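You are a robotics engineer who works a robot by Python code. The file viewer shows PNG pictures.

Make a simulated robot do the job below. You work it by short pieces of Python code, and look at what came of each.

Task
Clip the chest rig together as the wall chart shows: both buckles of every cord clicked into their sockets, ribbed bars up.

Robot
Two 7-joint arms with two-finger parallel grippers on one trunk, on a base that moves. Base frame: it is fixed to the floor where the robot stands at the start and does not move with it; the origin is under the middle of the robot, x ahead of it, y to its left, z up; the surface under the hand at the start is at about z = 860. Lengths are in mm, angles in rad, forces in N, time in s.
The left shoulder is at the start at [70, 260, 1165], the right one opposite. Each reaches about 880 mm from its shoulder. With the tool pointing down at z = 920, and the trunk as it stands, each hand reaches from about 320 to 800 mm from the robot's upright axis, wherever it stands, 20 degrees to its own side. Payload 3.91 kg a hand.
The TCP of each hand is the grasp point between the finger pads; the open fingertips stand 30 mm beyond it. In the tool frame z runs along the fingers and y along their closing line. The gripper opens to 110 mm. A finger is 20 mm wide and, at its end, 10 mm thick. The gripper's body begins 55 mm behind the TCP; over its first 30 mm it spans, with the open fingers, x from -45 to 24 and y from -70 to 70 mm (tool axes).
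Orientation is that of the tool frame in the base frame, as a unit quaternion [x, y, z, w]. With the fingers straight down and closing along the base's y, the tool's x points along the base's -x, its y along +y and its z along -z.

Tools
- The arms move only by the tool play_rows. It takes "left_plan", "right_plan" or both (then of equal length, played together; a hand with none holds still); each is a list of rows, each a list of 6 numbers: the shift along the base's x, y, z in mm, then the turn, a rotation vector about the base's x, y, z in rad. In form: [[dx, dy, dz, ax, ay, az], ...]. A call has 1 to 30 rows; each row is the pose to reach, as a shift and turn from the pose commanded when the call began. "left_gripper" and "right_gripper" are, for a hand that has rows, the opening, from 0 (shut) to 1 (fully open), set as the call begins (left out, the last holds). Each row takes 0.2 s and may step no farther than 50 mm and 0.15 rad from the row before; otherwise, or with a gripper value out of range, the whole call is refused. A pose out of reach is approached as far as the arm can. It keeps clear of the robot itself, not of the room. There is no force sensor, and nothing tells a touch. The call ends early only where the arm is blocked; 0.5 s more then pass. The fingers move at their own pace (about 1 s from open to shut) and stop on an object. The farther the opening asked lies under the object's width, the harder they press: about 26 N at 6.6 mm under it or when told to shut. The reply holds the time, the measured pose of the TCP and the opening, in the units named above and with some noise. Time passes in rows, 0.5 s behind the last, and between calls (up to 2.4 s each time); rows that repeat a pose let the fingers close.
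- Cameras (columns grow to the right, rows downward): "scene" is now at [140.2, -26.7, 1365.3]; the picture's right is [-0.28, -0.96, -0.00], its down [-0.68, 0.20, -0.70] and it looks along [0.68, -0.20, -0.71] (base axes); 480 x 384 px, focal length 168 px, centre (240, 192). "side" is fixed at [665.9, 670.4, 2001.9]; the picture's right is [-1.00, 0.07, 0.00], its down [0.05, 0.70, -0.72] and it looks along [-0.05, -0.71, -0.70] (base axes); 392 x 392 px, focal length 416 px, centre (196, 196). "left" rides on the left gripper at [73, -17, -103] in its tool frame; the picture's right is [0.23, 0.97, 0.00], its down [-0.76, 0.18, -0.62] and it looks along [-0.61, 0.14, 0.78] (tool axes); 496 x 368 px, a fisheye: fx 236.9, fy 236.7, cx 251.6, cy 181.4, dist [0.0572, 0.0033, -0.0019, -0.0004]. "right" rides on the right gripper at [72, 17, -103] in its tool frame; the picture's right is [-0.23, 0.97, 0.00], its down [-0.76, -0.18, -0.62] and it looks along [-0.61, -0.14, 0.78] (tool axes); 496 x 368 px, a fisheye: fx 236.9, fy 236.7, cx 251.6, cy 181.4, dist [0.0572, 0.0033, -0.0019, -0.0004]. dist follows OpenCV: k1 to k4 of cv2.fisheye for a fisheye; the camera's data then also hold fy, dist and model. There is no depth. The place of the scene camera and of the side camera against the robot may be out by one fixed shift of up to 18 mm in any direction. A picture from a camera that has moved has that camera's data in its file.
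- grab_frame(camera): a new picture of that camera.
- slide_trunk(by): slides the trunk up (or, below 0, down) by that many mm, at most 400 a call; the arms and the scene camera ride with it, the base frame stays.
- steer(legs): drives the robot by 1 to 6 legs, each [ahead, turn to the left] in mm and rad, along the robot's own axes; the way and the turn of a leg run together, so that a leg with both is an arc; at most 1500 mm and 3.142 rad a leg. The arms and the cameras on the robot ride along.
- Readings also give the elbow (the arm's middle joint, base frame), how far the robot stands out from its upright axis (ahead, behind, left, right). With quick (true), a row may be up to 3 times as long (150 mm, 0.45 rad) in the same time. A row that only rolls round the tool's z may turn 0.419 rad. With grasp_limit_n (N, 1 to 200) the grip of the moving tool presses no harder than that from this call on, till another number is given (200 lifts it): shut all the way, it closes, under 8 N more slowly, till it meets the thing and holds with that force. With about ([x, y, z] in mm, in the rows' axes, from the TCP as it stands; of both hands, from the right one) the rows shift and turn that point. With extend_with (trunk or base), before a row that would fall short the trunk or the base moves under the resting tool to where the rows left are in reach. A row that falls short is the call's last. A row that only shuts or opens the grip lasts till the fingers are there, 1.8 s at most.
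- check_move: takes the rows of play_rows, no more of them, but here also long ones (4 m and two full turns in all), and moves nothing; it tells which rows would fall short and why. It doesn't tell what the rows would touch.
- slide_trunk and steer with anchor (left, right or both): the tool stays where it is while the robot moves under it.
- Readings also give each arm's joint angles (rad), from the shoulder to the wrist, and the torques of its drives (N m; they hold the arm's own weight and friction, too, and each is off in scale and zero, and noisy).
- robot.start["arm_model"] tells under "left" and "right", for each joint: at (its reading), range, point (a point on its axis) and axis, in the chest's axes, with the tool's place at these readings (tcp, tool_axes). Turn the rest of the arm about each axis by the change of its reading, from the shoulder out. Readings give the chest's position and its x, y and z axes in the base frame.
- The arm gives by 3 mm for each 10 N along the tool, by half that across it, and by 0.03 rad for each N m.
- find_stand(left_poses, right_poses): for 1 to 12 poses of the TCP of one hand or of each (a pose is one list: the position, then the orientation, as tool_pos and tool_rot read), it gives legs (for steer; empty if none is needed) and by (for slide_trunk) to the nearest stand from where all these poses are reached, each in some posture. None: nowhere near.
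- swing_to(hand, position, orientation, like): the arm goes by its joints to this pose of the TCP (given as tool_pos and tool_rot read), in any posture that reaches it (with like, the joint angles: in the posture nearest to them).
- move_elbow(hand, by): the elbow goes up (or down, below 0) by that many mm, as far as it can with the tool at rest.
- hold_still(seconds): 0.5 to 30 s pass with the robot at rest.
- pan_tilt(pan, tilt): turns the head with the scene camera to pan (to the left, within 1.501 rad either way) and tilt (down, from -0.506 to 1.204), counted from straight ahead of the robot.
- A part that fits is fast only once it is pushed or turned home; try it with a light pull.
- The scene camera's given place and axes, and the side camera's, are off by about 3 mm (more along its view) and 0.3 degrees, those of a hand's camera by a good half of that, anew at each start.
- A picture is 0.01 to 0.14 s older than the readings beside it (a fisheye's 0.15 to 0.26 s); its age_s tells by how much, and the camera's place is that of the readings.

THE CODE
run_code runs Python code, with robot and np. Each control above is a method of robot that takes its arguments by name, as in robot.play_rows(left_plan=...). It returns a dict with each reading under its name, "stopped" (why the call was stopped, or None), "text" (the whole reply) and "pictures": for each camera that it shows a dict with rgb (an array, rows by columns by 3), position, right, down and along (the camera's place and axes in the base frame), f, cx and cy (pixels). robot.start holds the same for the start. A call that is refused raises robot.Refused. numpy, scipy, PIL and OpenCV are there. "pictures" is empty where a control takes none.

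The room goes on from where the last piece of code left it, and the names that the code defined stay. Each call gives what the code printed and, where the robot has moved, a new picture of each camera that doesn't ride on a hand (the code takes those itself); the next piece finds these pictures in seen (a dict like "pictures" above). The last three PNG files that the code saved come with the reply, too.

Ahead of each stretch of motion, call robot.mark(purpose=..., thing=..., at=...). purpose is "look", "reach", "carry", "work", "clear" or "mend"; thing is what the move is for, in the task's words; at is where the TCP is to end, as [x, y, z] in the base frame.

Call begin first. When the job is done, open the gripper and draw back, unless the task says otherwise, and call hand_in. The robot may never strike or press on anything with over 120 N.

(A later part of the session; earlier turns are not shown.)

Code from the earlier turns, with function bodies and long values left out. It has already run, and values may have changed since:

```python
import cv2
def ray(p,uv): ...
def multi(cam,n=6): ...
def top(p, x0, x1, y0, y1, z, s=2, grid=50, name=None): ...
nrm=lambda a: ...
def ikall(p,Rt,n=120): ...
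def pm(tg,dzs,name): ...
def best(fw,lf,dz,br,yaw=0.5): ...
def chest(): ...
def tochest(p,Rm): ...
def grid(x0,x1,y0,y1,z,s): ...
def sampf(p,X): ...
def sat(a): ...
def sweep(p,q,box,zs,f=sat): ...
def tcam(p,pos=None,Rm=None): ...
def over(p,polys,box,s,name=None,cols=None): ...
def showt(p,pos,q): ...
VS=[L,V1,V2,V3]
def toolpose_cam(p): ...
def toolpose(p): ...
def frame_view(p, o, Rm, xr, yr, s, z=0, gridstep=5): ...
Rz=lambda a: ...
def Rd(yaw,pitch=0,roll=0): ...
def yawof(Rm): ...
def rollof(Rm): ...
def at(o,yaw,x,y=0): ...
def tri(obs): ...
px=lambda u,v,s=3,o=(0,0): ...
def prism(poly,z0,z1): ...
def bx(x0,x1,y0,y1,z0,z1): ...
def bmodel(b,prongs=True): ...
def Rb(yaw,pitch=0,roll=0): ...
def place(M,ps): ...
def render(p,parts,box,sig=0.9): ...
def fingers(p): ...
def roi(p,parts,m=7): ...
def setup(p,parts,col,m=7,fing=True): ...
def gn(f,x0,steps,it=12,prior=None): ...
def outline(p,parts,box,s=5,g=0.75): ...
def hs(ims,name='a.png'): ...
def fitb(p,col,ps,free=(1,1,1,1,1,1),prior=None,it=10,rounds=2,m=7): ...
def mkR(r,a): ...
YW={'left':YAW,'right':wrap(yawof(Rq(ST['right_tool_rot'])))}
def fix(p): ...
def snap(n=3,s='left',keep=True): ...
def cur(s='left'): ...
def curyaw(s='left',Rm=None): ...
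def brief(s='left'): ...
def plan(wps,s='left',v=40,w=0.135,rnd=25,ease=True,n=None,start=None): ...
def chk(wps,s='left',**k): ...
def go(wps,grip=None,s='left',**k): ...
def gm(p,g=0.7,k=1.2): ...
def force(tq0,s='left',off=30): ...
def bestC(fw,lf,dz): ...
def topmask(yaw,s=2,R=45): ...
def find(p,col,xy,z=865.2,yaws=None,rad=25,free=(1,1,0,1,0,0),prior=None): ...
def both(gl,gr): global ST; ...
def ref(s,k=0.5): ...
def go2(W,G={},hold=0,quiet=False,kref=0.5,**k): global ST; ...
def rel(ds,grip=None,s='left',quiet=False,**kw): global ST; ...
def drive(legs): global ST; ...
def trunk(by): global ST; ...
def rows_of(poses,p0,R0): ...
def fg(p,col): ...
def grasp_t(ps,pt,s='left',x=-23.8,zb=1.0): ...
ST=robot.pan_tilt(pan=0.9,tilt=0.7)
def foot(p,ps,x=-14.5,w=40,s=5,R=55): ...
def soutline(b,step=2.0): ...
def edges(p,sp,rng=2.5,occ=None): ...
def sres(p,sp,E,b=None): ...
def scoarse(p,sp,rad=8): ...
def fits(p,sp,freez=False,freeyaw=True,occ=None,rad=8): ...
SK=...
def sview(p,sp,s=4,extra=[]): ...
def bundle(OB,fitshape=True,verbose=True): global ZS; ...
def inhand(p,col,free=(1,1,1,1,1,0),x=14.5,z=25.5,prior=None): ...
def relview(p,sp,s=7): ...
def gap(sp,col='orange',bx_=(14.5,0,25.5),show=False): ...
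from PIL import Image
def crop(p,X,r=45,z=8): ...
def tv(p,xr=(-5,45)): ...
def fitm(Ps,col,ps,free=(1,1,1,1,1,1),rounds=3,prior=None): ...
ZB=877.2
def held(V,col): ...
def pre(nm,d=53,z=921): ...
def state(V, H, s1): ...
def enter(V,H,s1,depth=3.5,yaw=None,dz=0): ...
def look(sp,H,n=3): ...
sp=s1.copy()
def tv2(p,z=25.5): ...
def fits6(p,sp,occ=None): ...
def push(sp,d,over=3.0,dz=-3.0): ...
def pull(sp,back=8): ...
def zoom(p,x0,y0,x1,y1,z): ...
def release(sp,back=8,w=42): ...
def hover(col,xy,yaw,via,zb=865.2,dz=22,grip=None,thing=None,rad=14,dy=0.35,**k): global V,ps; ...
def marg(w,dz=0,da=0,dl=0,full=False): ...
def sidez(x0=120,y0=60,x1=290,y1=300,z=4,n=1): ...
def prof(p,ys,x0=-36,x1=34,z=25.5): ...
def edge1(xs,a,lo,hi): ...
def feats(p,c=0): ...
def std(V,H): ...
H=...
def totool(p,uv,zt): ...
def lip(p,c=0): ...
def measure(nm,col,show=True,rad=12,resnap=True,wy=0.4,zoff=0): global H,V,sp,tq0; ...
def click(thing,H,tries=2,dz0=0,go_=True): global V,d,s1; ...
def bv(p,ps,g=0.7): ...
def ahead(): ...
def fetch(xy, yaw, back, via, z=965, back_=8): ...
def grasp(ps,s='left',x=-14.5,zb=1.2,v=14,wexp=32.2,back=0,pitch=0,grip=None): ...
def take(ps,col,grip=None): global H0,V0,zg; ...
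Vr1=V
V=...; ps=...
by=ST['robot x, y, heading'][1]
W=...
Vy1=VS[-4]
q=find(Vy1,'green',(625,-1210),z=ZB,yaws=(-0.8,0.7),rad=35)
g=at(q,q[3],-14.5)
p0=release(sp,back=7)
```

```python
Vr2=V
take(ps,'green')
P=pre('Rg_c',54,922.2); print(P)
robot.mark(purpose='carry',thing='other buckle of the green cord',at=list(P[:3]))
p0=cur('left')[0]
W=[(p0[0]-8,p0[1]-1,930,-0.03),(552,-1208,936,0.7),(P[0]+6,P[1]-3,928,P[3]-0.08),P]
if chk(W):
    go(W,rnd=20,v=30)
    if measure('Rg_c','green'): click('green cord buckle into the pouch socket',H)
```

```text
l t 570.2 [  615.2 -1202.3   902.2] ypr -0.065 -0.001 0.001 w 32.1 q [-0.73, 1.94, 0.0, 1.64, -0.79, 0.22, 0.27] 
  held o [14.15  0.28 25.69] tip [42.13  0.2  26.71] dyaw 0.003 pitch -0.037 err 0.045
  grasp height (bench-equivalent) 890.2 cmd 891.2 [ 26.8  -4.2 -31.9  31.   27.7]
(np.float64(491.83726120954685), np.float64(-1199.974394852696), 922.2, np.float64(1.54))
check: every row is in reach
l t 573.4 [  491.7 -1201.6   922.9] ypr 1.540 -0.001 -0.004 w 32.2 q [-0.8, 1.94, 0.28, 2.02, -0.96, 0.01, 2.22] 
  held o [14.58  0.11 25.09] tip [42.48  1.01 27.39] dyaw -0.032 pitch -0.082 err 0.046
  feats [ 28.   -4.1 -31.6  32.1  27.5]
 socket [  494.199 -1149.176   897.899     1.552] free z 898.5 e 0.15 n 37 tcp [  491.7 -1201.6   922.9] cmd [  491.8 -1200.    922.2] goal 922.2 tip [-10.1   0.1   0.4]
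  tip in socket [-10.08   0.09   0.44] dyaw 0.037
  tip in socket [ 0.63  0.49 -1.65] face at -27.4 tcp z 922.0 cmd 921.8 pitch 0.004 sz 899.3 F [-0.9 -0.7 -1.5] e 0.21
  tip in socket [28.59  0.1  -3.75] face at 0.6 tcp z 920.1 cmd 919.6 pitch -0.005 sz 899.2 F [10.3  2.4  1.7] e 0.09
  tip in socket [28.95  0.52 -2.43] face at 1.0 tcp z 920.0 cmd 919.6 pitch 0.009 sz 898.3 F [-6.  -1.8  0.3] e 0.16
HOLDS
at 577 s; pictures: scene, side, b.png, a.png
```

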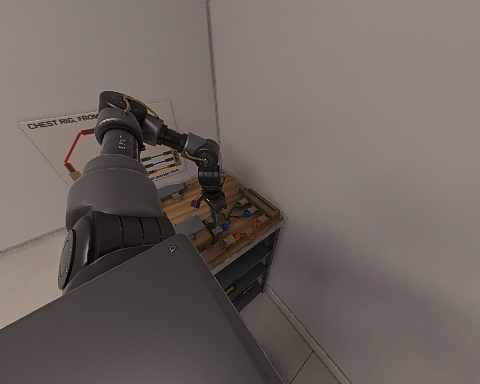

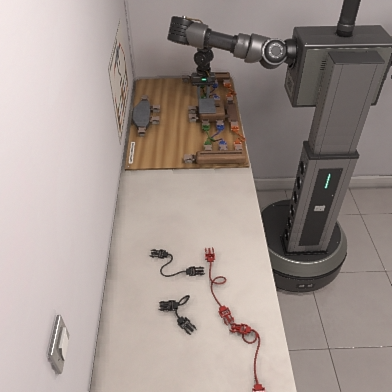

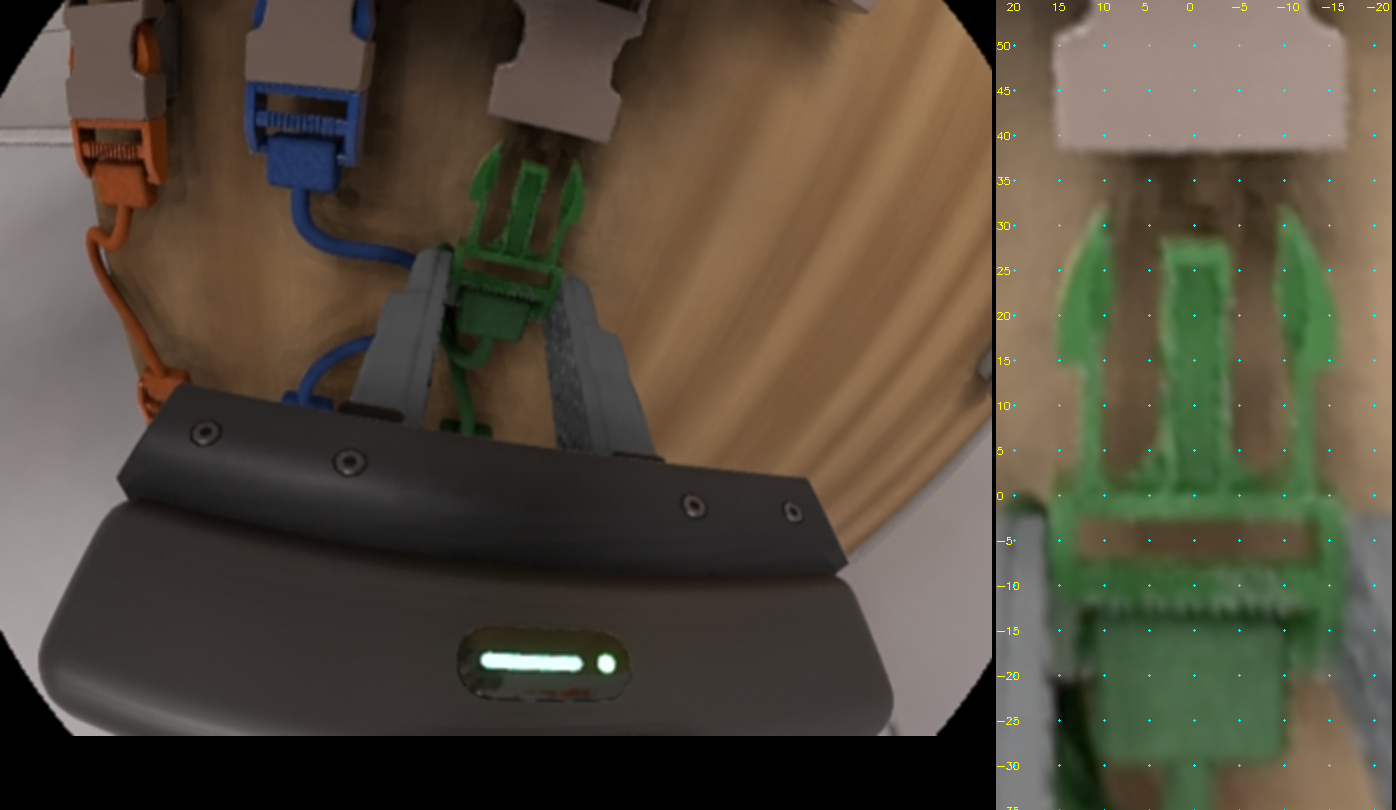

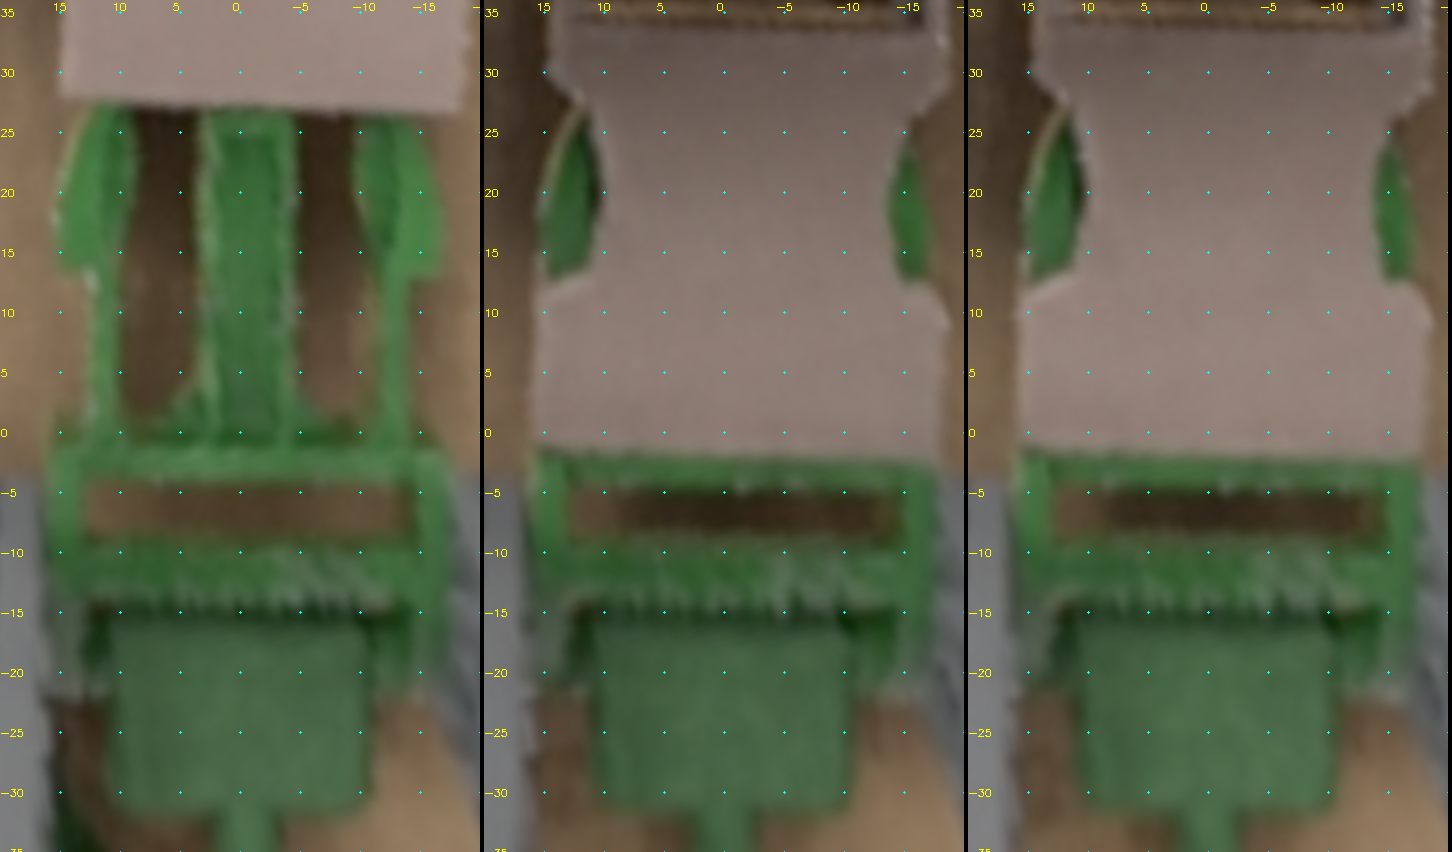

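```python
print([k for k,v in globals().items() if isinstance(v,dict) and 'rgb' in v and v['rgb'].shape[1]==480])
def chart(p,s=2.6):
    # view onto the back wall
    o=np.array([866,-1040,1100.]); Rm=np.stack([[0,0,1],[0.033,0.9995,0],[-0.9995,0.033,0]],1)
    return frame_view(gm(p,0.85,1.1),o,Rm,(-220,260),(-290,290),s,gridstep=0)
C4=multi('scene',12)
Image.fromarray(chart(C4)).save('b.png')
hs([top(gm(Vr1),520,720,-1480,-1300,872,s=3,grid=20),top(gm(Vr2),520,720,-1480,-1300,872,s=3,grid=20)])
for p in (Vr1,Vr2):
    x,y,a=SK['Rr_s']; s_,E,e=fits(p,np.r_[x,y,898.2,a]); print(s_.round(3),e,E[0].sum())
hs([top(gm(Vy1),700,900,-1300,-1040,898,s=3,grid=20),top(gm(Vr2),660,780,-1160,-1040,898,s=5,grid=20)],'c.png')
```

```text
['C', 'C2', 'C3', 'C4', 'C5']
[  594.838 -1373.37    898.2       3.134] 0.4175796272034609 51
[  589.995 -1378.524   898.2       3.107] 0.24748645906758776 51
at 577 s; pictures: b.png, a.png, c.png
```

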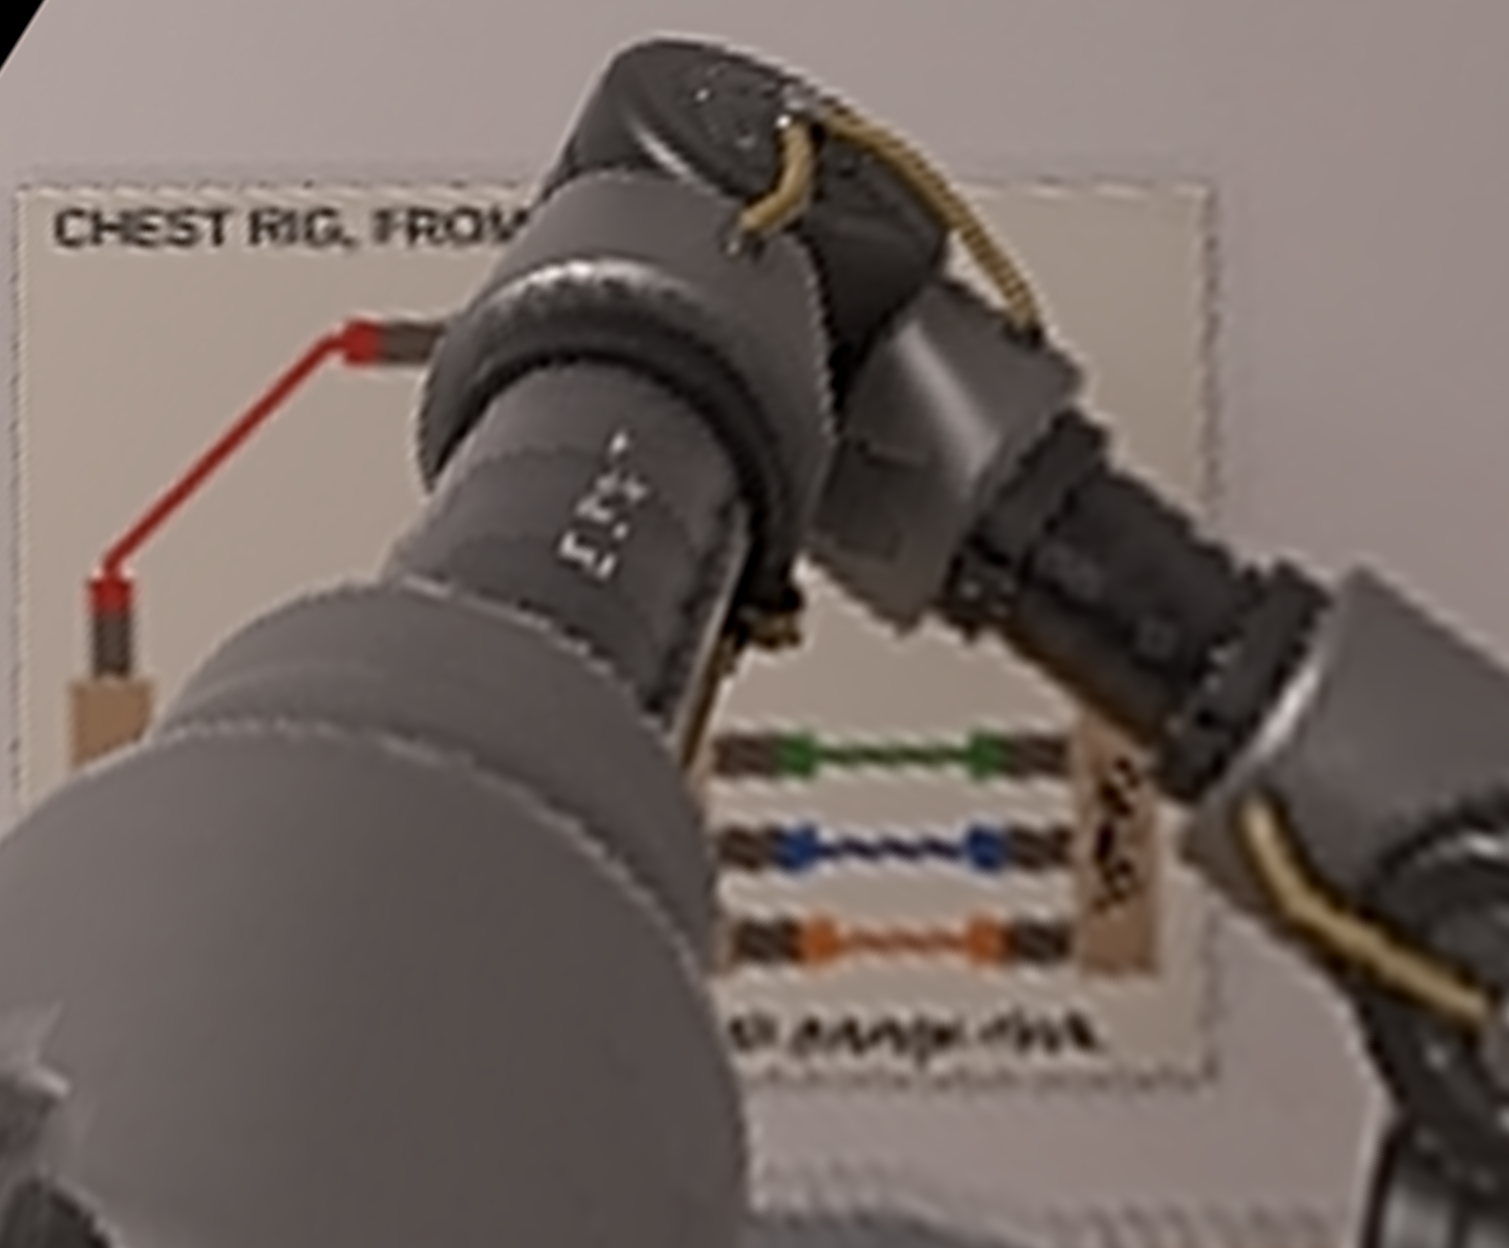

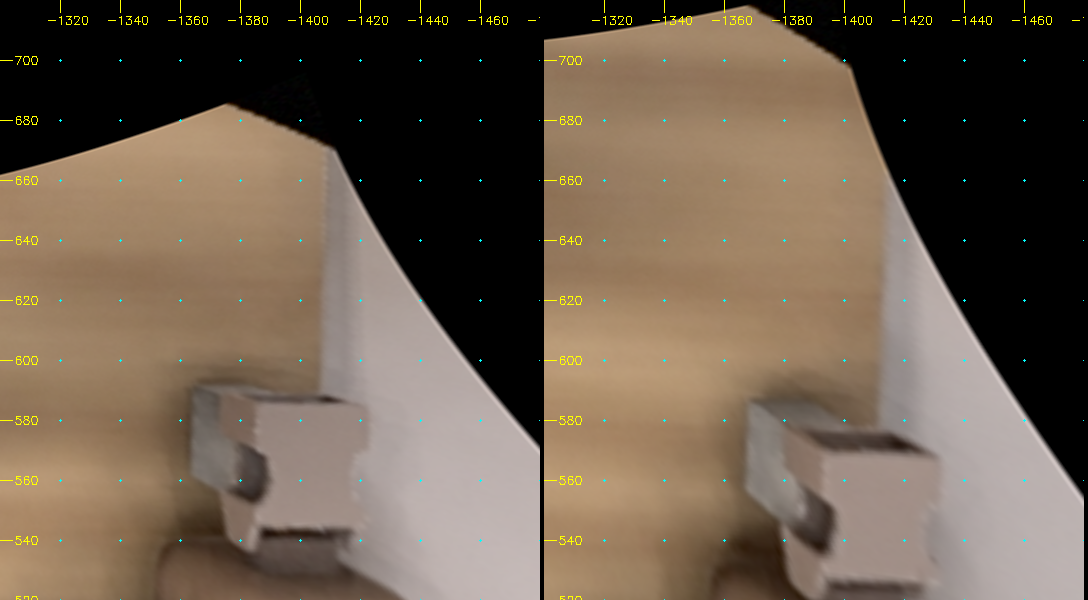

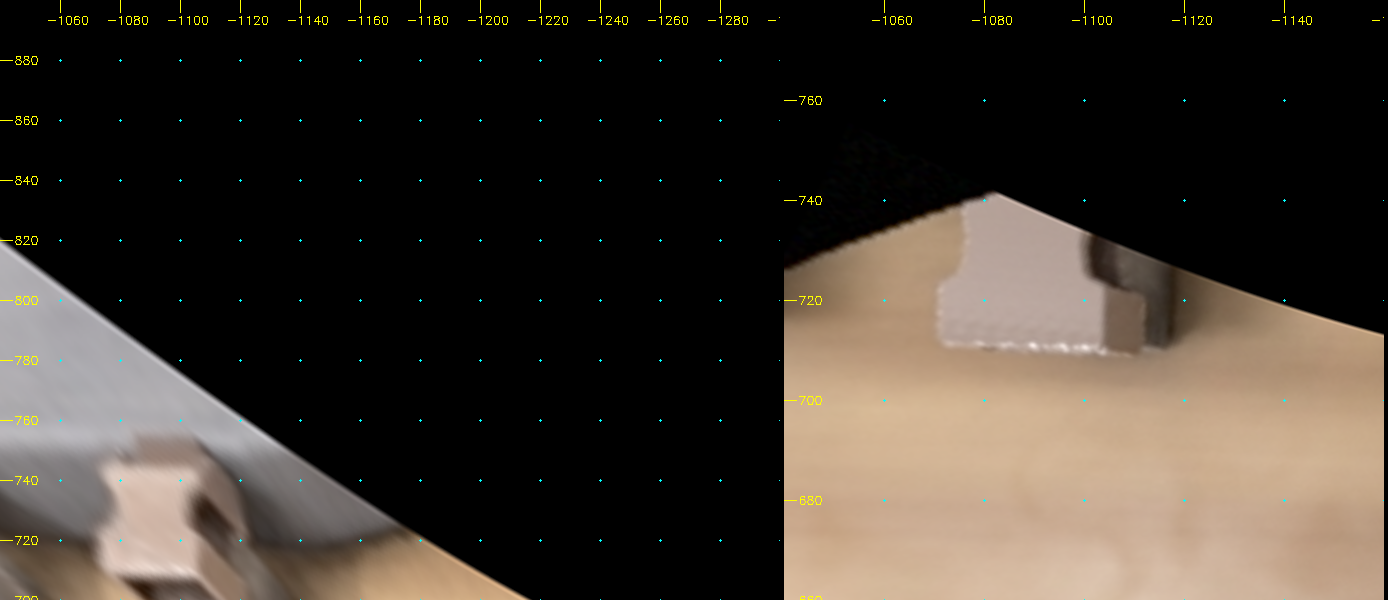

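```python
SK['Rk_y']=(710.5,-1087.5,-0.032); SK['Lk_y']=(713.7,-987,-0.032); SK['Rr_s']=(592.5,-1376,3.109)
SK['Lr_y']=(796,-884,-1.603); SK['Rr_y']=(786,-1196,1.539)
by=ST['robot x, y, heading'][1]; print(ST['robot x, y, heading'],ST['stands out'])
WP=[(655,-800,1165,-1.8),(655,-910,1100,-1.9),(592,-1068,920,-3.17),(660,-918,903,1.57),(660,-830,903,1.57),(699,-987,920,0),(696,-1087,920,0)]
for y in (-560,-620,-680,-740,-800): print(y,[marg(w,0,by-y) for w in WP])
WP=[(796,-830,922,-1.6),(796,-870,920,-1.6),(629,-694,920,-3.17),(670,-695,922,-3.17)]
for y in (-300,-400,-500,-600): print(y,[marg(w,0,by-y) for w in WP],[marg(w,-60,by-y) for w in WP])
WP=[(786,-1250,922,1.54),(786,-1210,920,1.54),(606,-1376,920,-3.17),(646,-1378,922,-3.17)]
for y in (-820,-880,-920): print(y,[marg(w,0,by-y) for w in WP],[marg(w,-80,by-y) for w in WP])
```

```text
[-17.5, -817.0, -1.597] [423.0, 284.0, 702.0, 659.0]
-560 [0.25, 0.38, 0.11, 0.56, 0.7, 0.21, -1]
-620 [0.19, 0.38, 0.26, 0.69, 0.64, 0.5, 0.07]
-680 [0.12, 0.34, 0.48, 0.68, 0.55, 0.67, 0.29]
-740 [0.12, 0.27, 0.62, 0.6, 0.49, 0.67, 0.64]
-800 [0.19, 0.19, 0.51, 0.51, 0.54, 0.61, 0.67]
-300 [-1, -1, 0.45, 0.42] [-1, -1, 0.54, 0.53]
-400 [-1, -1, 0.64, 0.67] [0.1, -1, 0.55, 0.58]
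-500 [0.34, 0.12, 0.5, 0.6] [0.58, 0.35, 0.44, 0.49]
-600 [0.73, 0.72, 0.42, 0.44] [0.62, 0.64, 0.29, 0.33]
-820 [-1, 0.03, -1, -1] [0.15, 0.32, 0.14, 0.08]
-880 [0.12, 0.32, 0.11, 0.06] [0.4, 0.59, 0.31, 0.27]
-920 [0.32, 0.62, 0.22, 0.18] [0.58, 0.61, 0.43, 0.4]
at 577 s; pictures: none, as the robot has not moved
```

```python
if fetch((650,57),2.227,745,[(590,-1170,990,1.55),(670,-1000,985,1.7),(675,-800,975,2.05)],z=945):
    V=snap(4); ps=find(V,'black',(650,57),yaws=(1.9,2.55),rad=15)
    q,e,_=fitb(V,'black',[ps]); print(q.round(3),e)
    hs([cv2.resize(np.clip(V['rgb'],0,255).astype(np.uint8),None,fx=1.5,fy=1.5,interpolation=cv2.INTER_CUBIC),foot(V,ps)])
    Image.fromarray(bv(snap(10,keep=False),ps,0.55)).save('b.png')
```

```text
check: every row is in reach
l t 581.4 [ 641.  -698.6  944.4] ypr 2.225 0.005 -0.003 w 42.2 q [0.88, 2.46, -2.2, 1.87, -0.42, 0.25, 1.63] 
base [5.2, -64.2, -1.6] 
l t 585.6 [661.5  53.9 945.1] ypr 2.225 0.006 -0.003 w 42.2 q [0.88, 2.46, -2.19, 1.87, -0.42, 0.25, 1.63] 
fit [649.726, 50.823, 865.2, 2.289, 0.0, 0.0] err 0.031
[[ 6.50217e+02  5.03720e+01  8.63427e+02  2.29300e+00 -7.00000e-03
  -5.70000e-02]] 0.029150825
at 586 s; pictures: scene, side, a.png, b.png
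```

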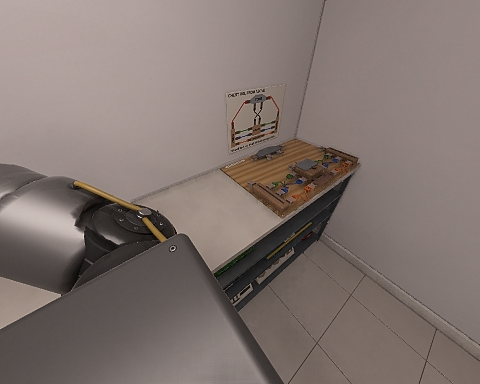

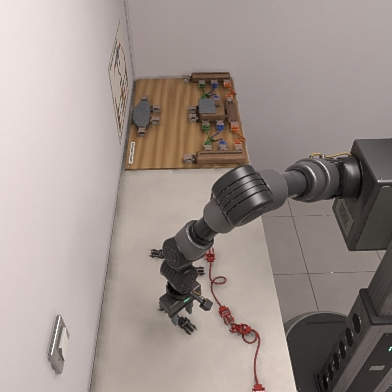

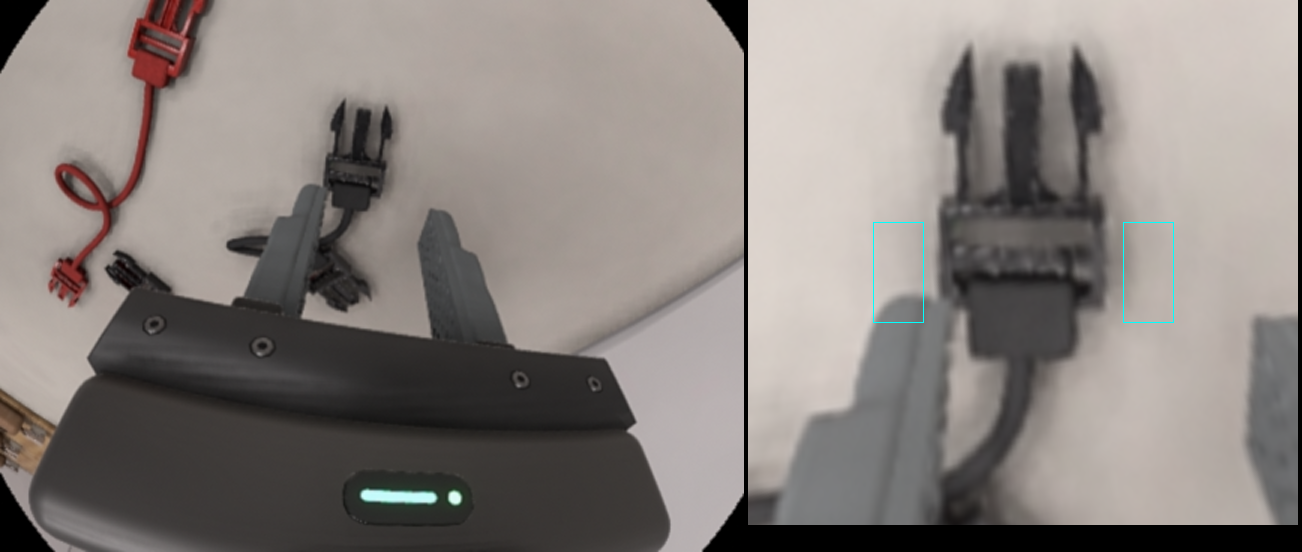

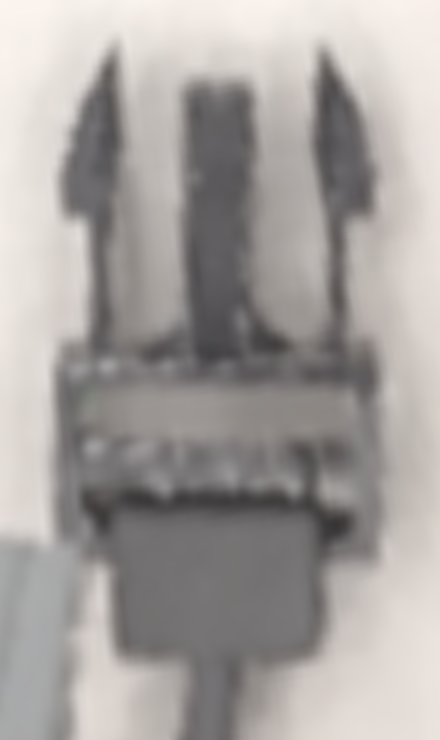

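```python
take(ps,'black')
Vk=snap(10,keep=False)
def tv3(p,g=0.5,z=25.5): return frame_view(gm(p,g,1.3),p['tcp']+p['R']@[14.5,0,z],p['R']@np.diag([1,-1,-1]),(-35,36),(-20,20),12,gridstep=5)
hs([tv3(Vk),tv2(VS[72])])
```

```text
l t 587.7 [659.4  40.4 890.8] ypr 2.289 -0.003 -0.005 w 32.2 q [1.01, 2.38, -2.29, 1.84, -0.41, 0.15, 1.7] 
  held o [14.88  0.19 24.24] tip [42.85  0.44 25.52] dyaw -0.009 pitch -0.046 err 0.068
  grasp height (bench-equivalent) 890.8 cmd 891.2 [ 28.2  -3.2 -31.2  31.4  28. ]
at 588 s; pictures: scene, side, a.png
```

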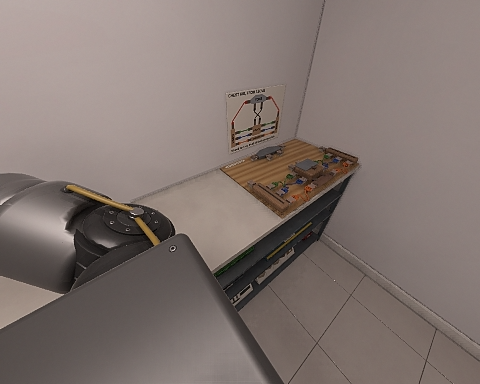

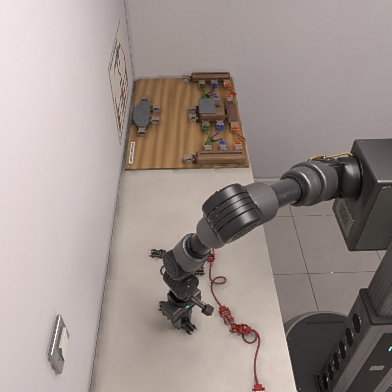

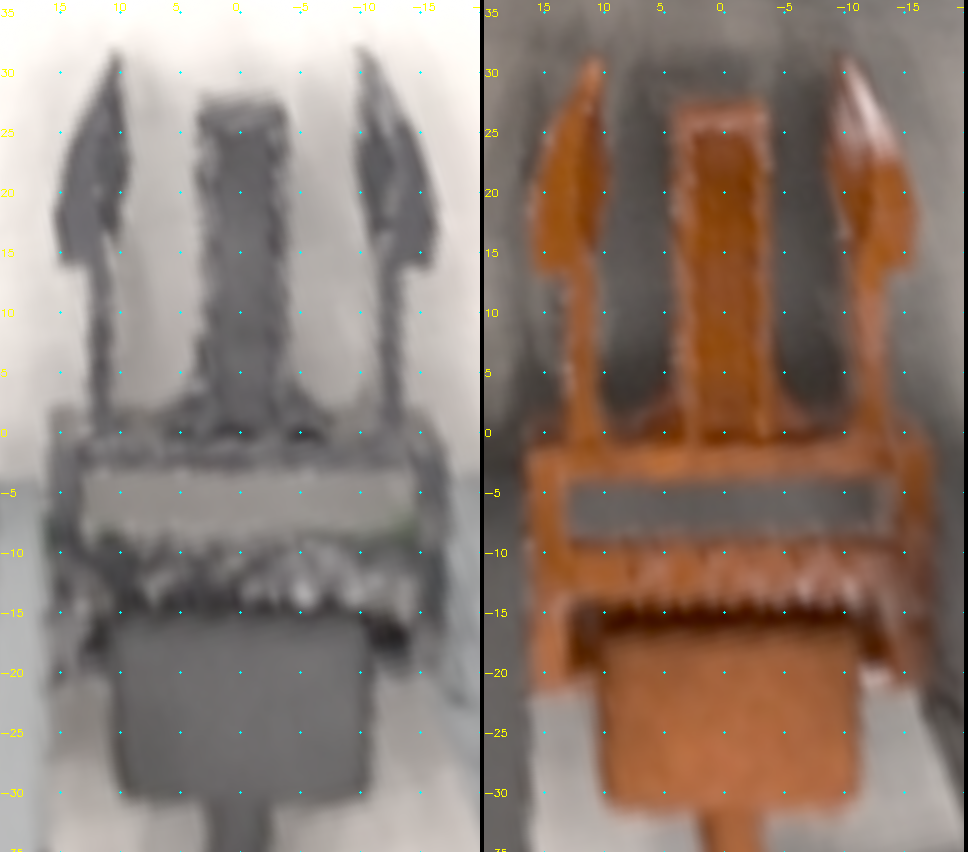

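```python
g=cur('left')[0]; by=ST['robot x, y, heading'][1]
robot.mark(purpose='carry',thing='short black cord',at=[630,-1070,922])
W=[(g[0]+5,g[1]-8,975,2.25),(685,10,1090,1.9),(720,-10,1150,1.2),(768,by-40,1150,-0.1),(760,by-140,1150,-1.2),(695,by-205,1150,-1.85)]
if chk(W+[(675,by-240,1100,-1.9),(670,by-300,1045,-2.0),(660,by-375,975,-2.6),(610,by-390,920,-3.17)]):
    go(W,v=32,rnd=50)
    hs([sidez(100,60,280,330,4)])
```

```text
check: left hand would fall short: row 23, 24, 25, 26, 27, 28, 29, 30 (row 23: joint 2, 5 at its end (1 is at the shoulder); short by 59.0 mm and 0.087 rad; another posture of the arm reaches the last pose; with extend_with the robot looks for a place from which the rows are in reach)
at 588 s; pictures: scene, side
```

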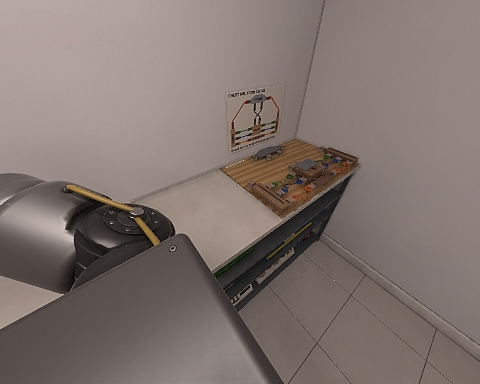

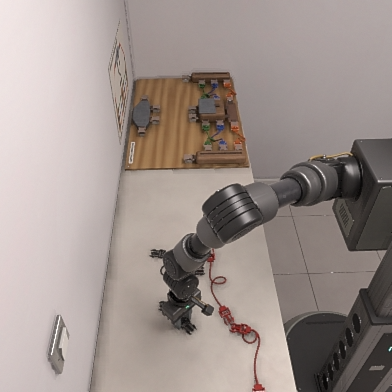

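```python
for a in (230,260,300):
  for xm in (768,790):
    W=[(g[0]+5,g[1]-8,975,2.25),(685,10,1090,1.9),(725,-10,1148,1.2),(xm,by-40,1148,-0.2),(xm,by-a+55,1148,-1.3),(700,by-a,1148,-1.85)]
    print(a,xm,end=' '); chk(W+[(675,by-a-25,1100,-1.9),(670,by-a-90,1045,-2.0),(660,by-a-165,975,-2.6),(610,by-a-183,920,-3.17)])
```

```text
230 768 check: left hand would fall short: row 23, 24, 25, 26, 27, 28, 29, 30 (row 23: joint 2, 5 at its end (1 is at the shoulder); short by 77.0 mm and 0.105 rad; another posture of the arm reaches the last pose; with extend_with the robot looks for a place from which the rows are in reach)
230 790 check: left hand would fall short: row 23, 24, 25, 26, 27, 28, 29, 30 (row 23: joint 2, 5 at its end (1 is at the shoulder); short by 75.0 mm and 0.105 rad; another posture of the arm reaches the last pose; with extend_with the robot looks for a place from which the rows are in reach)
260 768 check: left hand would fall short: row 22, 23, 24, 25, 26, 27, 28, 29, 30 (row 22: joint 2, 5 at its end (1 is at the shoulder); short by 14.0 mm and 0.07 rad; another posture of the arm reaches the last pose; with extend_with the robot looks for a place from which the rows are in reach)
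260 790 check: left hand would fall short: row 22, 23, 24, 25, 26, 27, 28, 29, 30 (row 22: joint 2, 5 at its end (1 is at the shoulder); short by 13.0 mm and 0.052 rad; another posture of the arm reaches the last pose; with extend_with the robot looks for a place from which the rows are in reach)
300 768 check: every row is in reach
300 790 check: every row is in reach
at 588 s; pictures: scene, side
```

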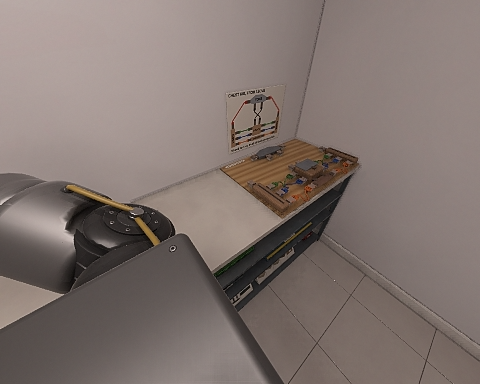

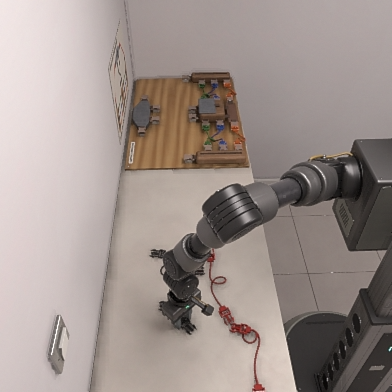

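```python
W=[(g[0]+5,g[1]-8,975,2.25),(685,10,1090,1.9),(725,-10,1150,1.2),(770,by-50,1150,-0.3),(770,by-190,1150,-1.5),(748,by-260,1150,-2.05)]
if chk(W+[(728,by-280,1100,-2.1),(700,by-345,1045,-2.2),(662,by-425,975,-2.7),(610,by-440,920,-3.17)]):
    go(W,v=32,rnd=50)
    hs([sidez(100,60,280,330,4)])
```

```text
check: every row is in reach
l t 596.0 [ 748.5 -324.2 1149.8] ypr -2.053 0.003 0.003 w 32.3 q [-0.61, 2.54, -1.5, 1.53, 0.86, 0.77, -1.28]
at 596 s; pictures: scene, side, a.png
```

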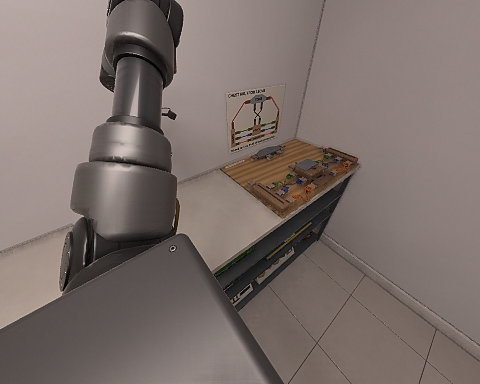

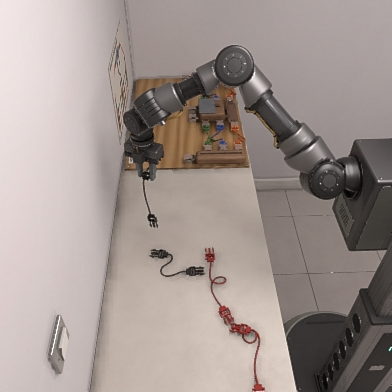

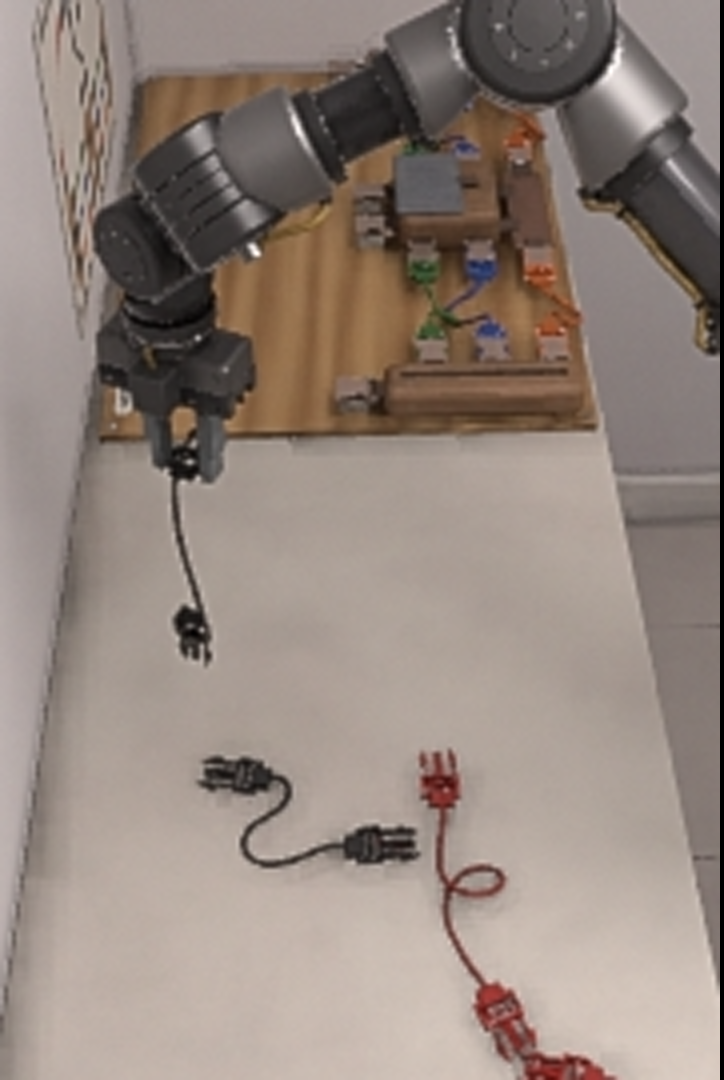

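```python
Sx=multi('side',1)
def ony(p,uv,y):
    d_=ray(p,np.array(uv,float)); return p['position']+d_*(y-p['position'][1])/d_[1]
print(ony(Sx,(148.8,225),-308).round(0))
drive([[562,0.0]]); brief()
Cx=multi('scene',1)
hs([sidez(110,60,220,190,7),zoom(Cx,120,90,270,230,6)])
```

```text
[ 761. -308.  916.]
base [-9.4, -626.6, -1.602] 
l t 602.5 [ 731.9 -883.3 1149.6] ypr -2.051 0.006 0.002 w 32.3 q [-0.61, 2.54, -1.5, 1.53, 0.86, 0.77, -1.28]
at 603 s; pictures: scene, side, a.png
```

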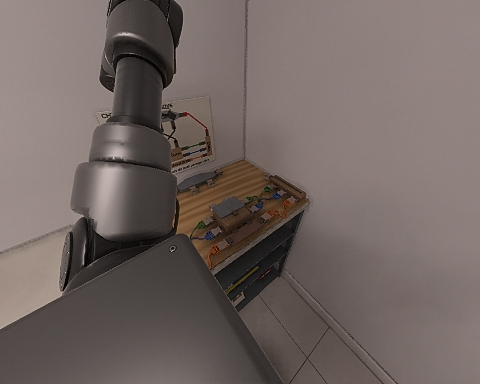

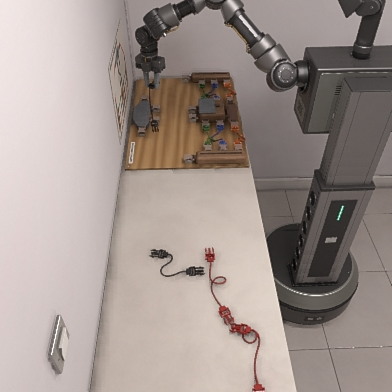

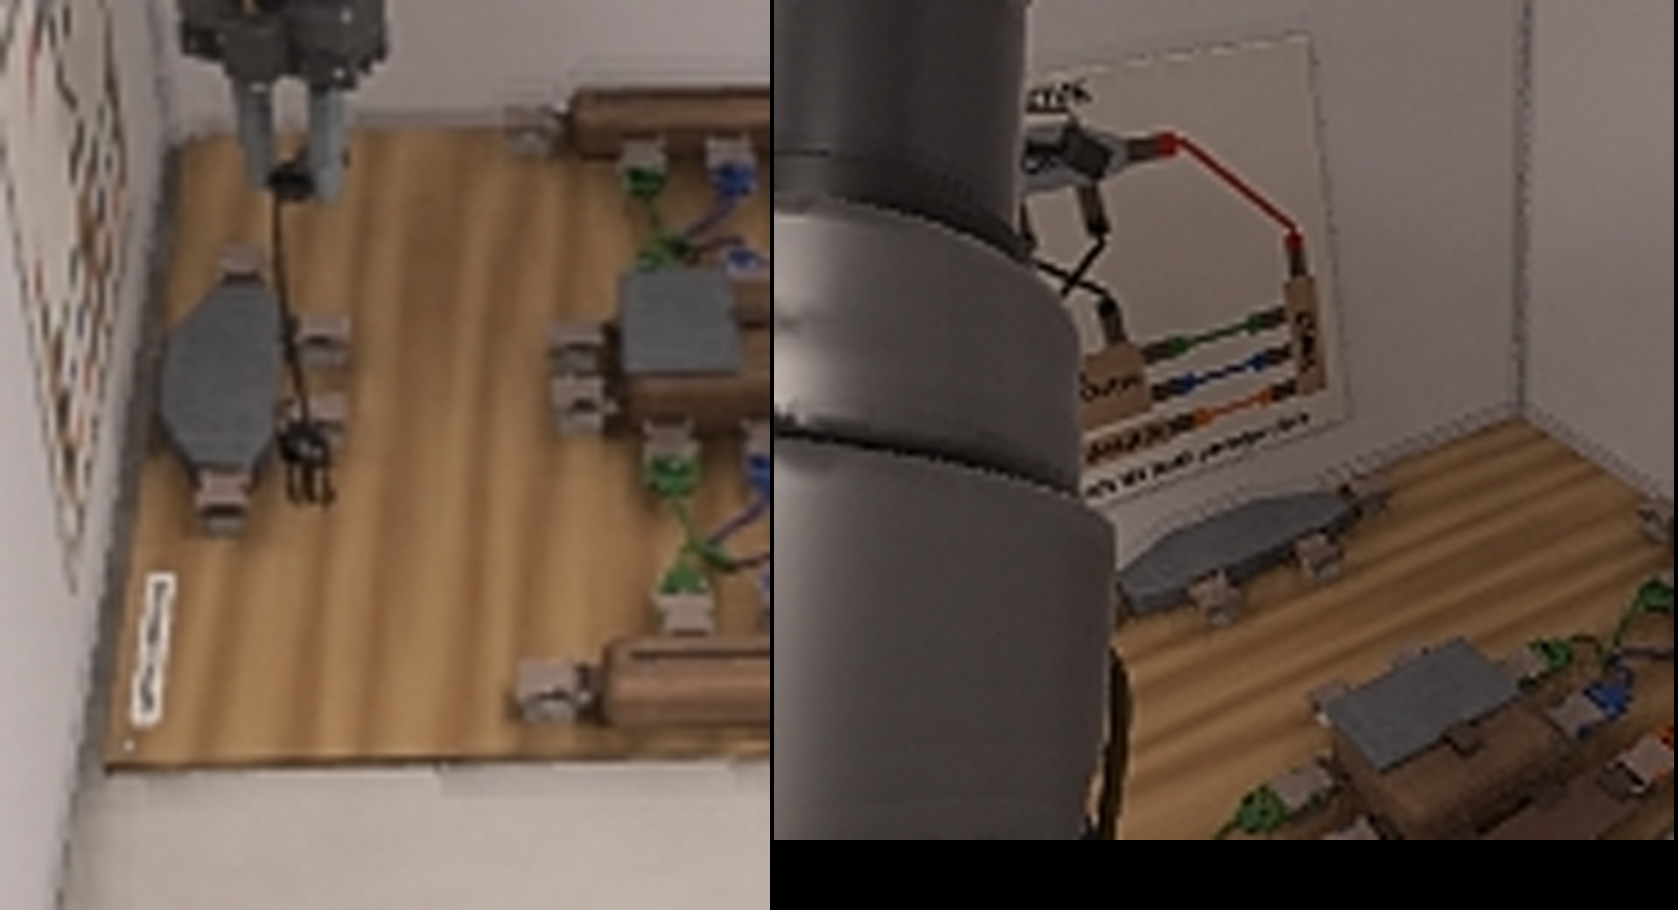

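```python
P=pre('Rk_p',55,922.4); print(P)
W=[(702,-910,1100,-2.05),(670,-982,1043,-2.2),(641,-1052,972,-2.7),(P[0]+2,P[1]+2,932,P[3]+0.05),P]
if chk(W+[(*at(P,P[3],45),920,P[3])]):
    go(W,v=28,rnd=45)
    ok=measure('Rk_p','black'); print(ok)
    hs([tv3(V,0.6),sidez(110,60,220,190,6)])
```

```text
(np.float64(630.5707898565486), np.float64(-1069.7922785908388), 922.4, np.float64(-3.1741853071795862))
check: every row is in reach
l t 609.5 [  631.7 -1070.9   922.1] ypr -3.175 -0.000 -0.001 w 32.3 q [-0.96, 2.35, -0.36, 1.5, -0.11, 0.48, -2.47] 
  held o [12.07  0.18 32.36] tip [40.06 -0.64 32.56] dyaw 0.030 pitch -0.007 err 0.154
  feats [ 27.7  -2.9 -30.7  30.6  27.8]
 socket [  575.928 -1071.475   897.756     3.116] free z 898.2 e 0.24 n 36 tcp [  631.7 -1070.9   922.1] cmd [  630.6 -1069.8   922.4] goal 922.5 tip [-12.1  -1.7  -0.2]
True
at 610 s; pictures: scene, side, b.png, a.png
```

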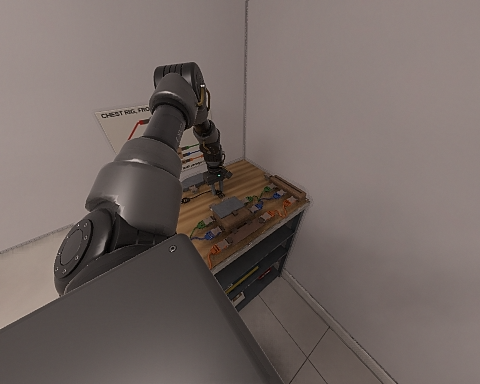

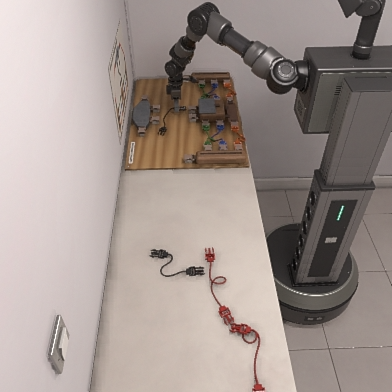

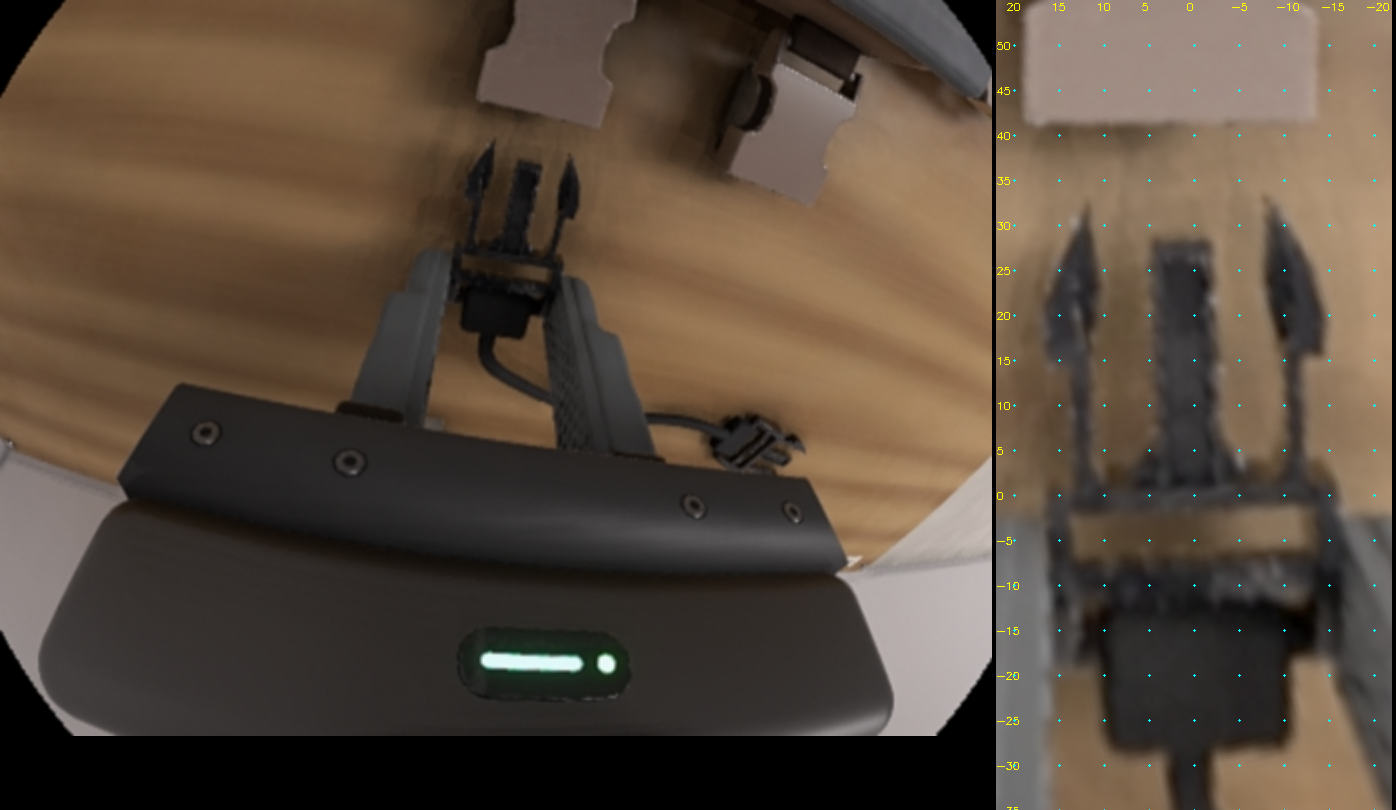

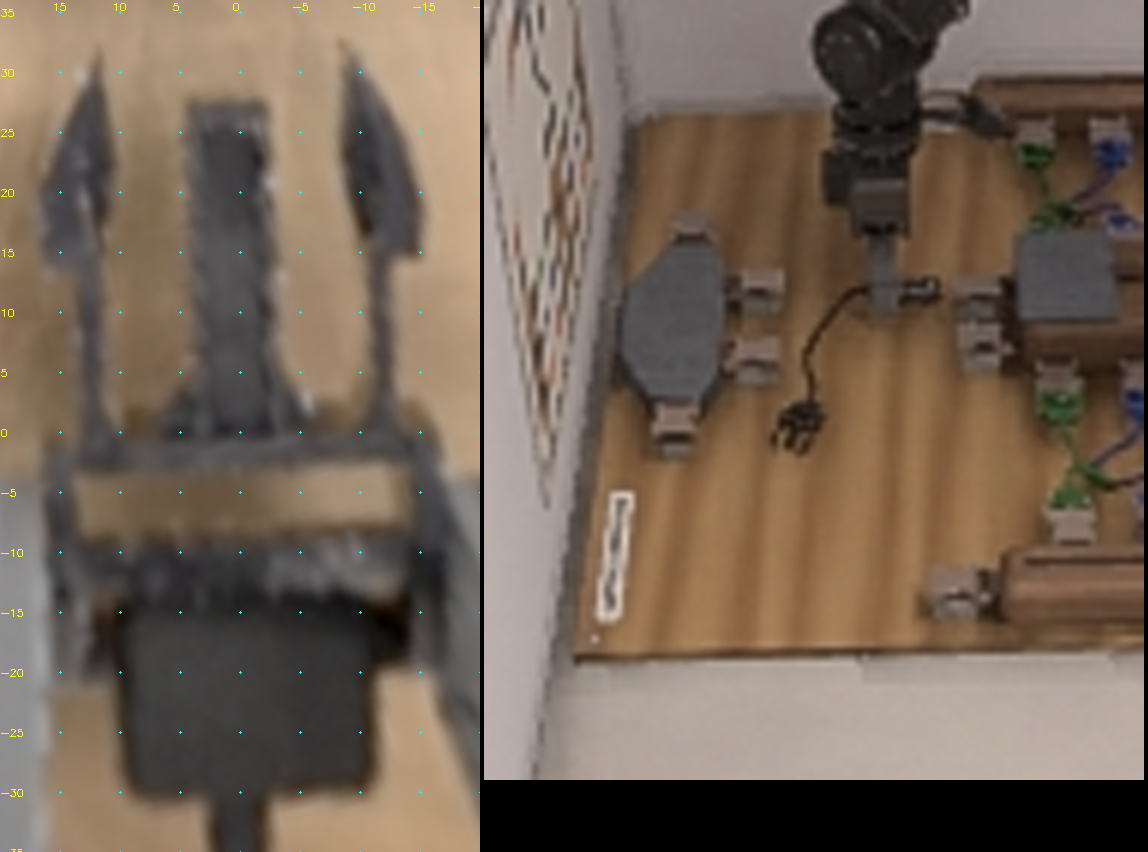

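```python
H['tip'][1]=-0.8
Vk1=V
click('black cord buckle into the pouch top socket',H)
```

```text
tip in socket [-12.12  -1.52  -0.22] dyaw -0.026
  tip in socket [-2.31  0.95  1.1 ] face at -30.3 tcp z 922.4 cmd 922.6 pitch -0.008 sz 896.5 F [ 7.8 -1.7  2.4] e 0.20
  lip 30.6 slide -2.4
  tip in socket [ 2.25  0.77 -2.08] face at -25.8 tcp z 920.9 cmd 920.2 pitch -0.002 sz 898.4 F [ 0.  -0.4  2.5] e 0.21
  tip in socket [28.98  0.12 -4.85] face at 1.0 tcp z 919.1 cmd 919.2 pitch -0.008 sz 899.1 F [ 7.9 -0.5 -1.9] e 0.13
  tip in socket [29.13  0.14 -4.67] face at 1.1 tcp z 919.0 cmd 919.2 pitch 0.007 sz 899.4 F [-8.7  2.   1. ] e 0.10
HOLDS
at 614 s; pictures: scene, side, a.png
```

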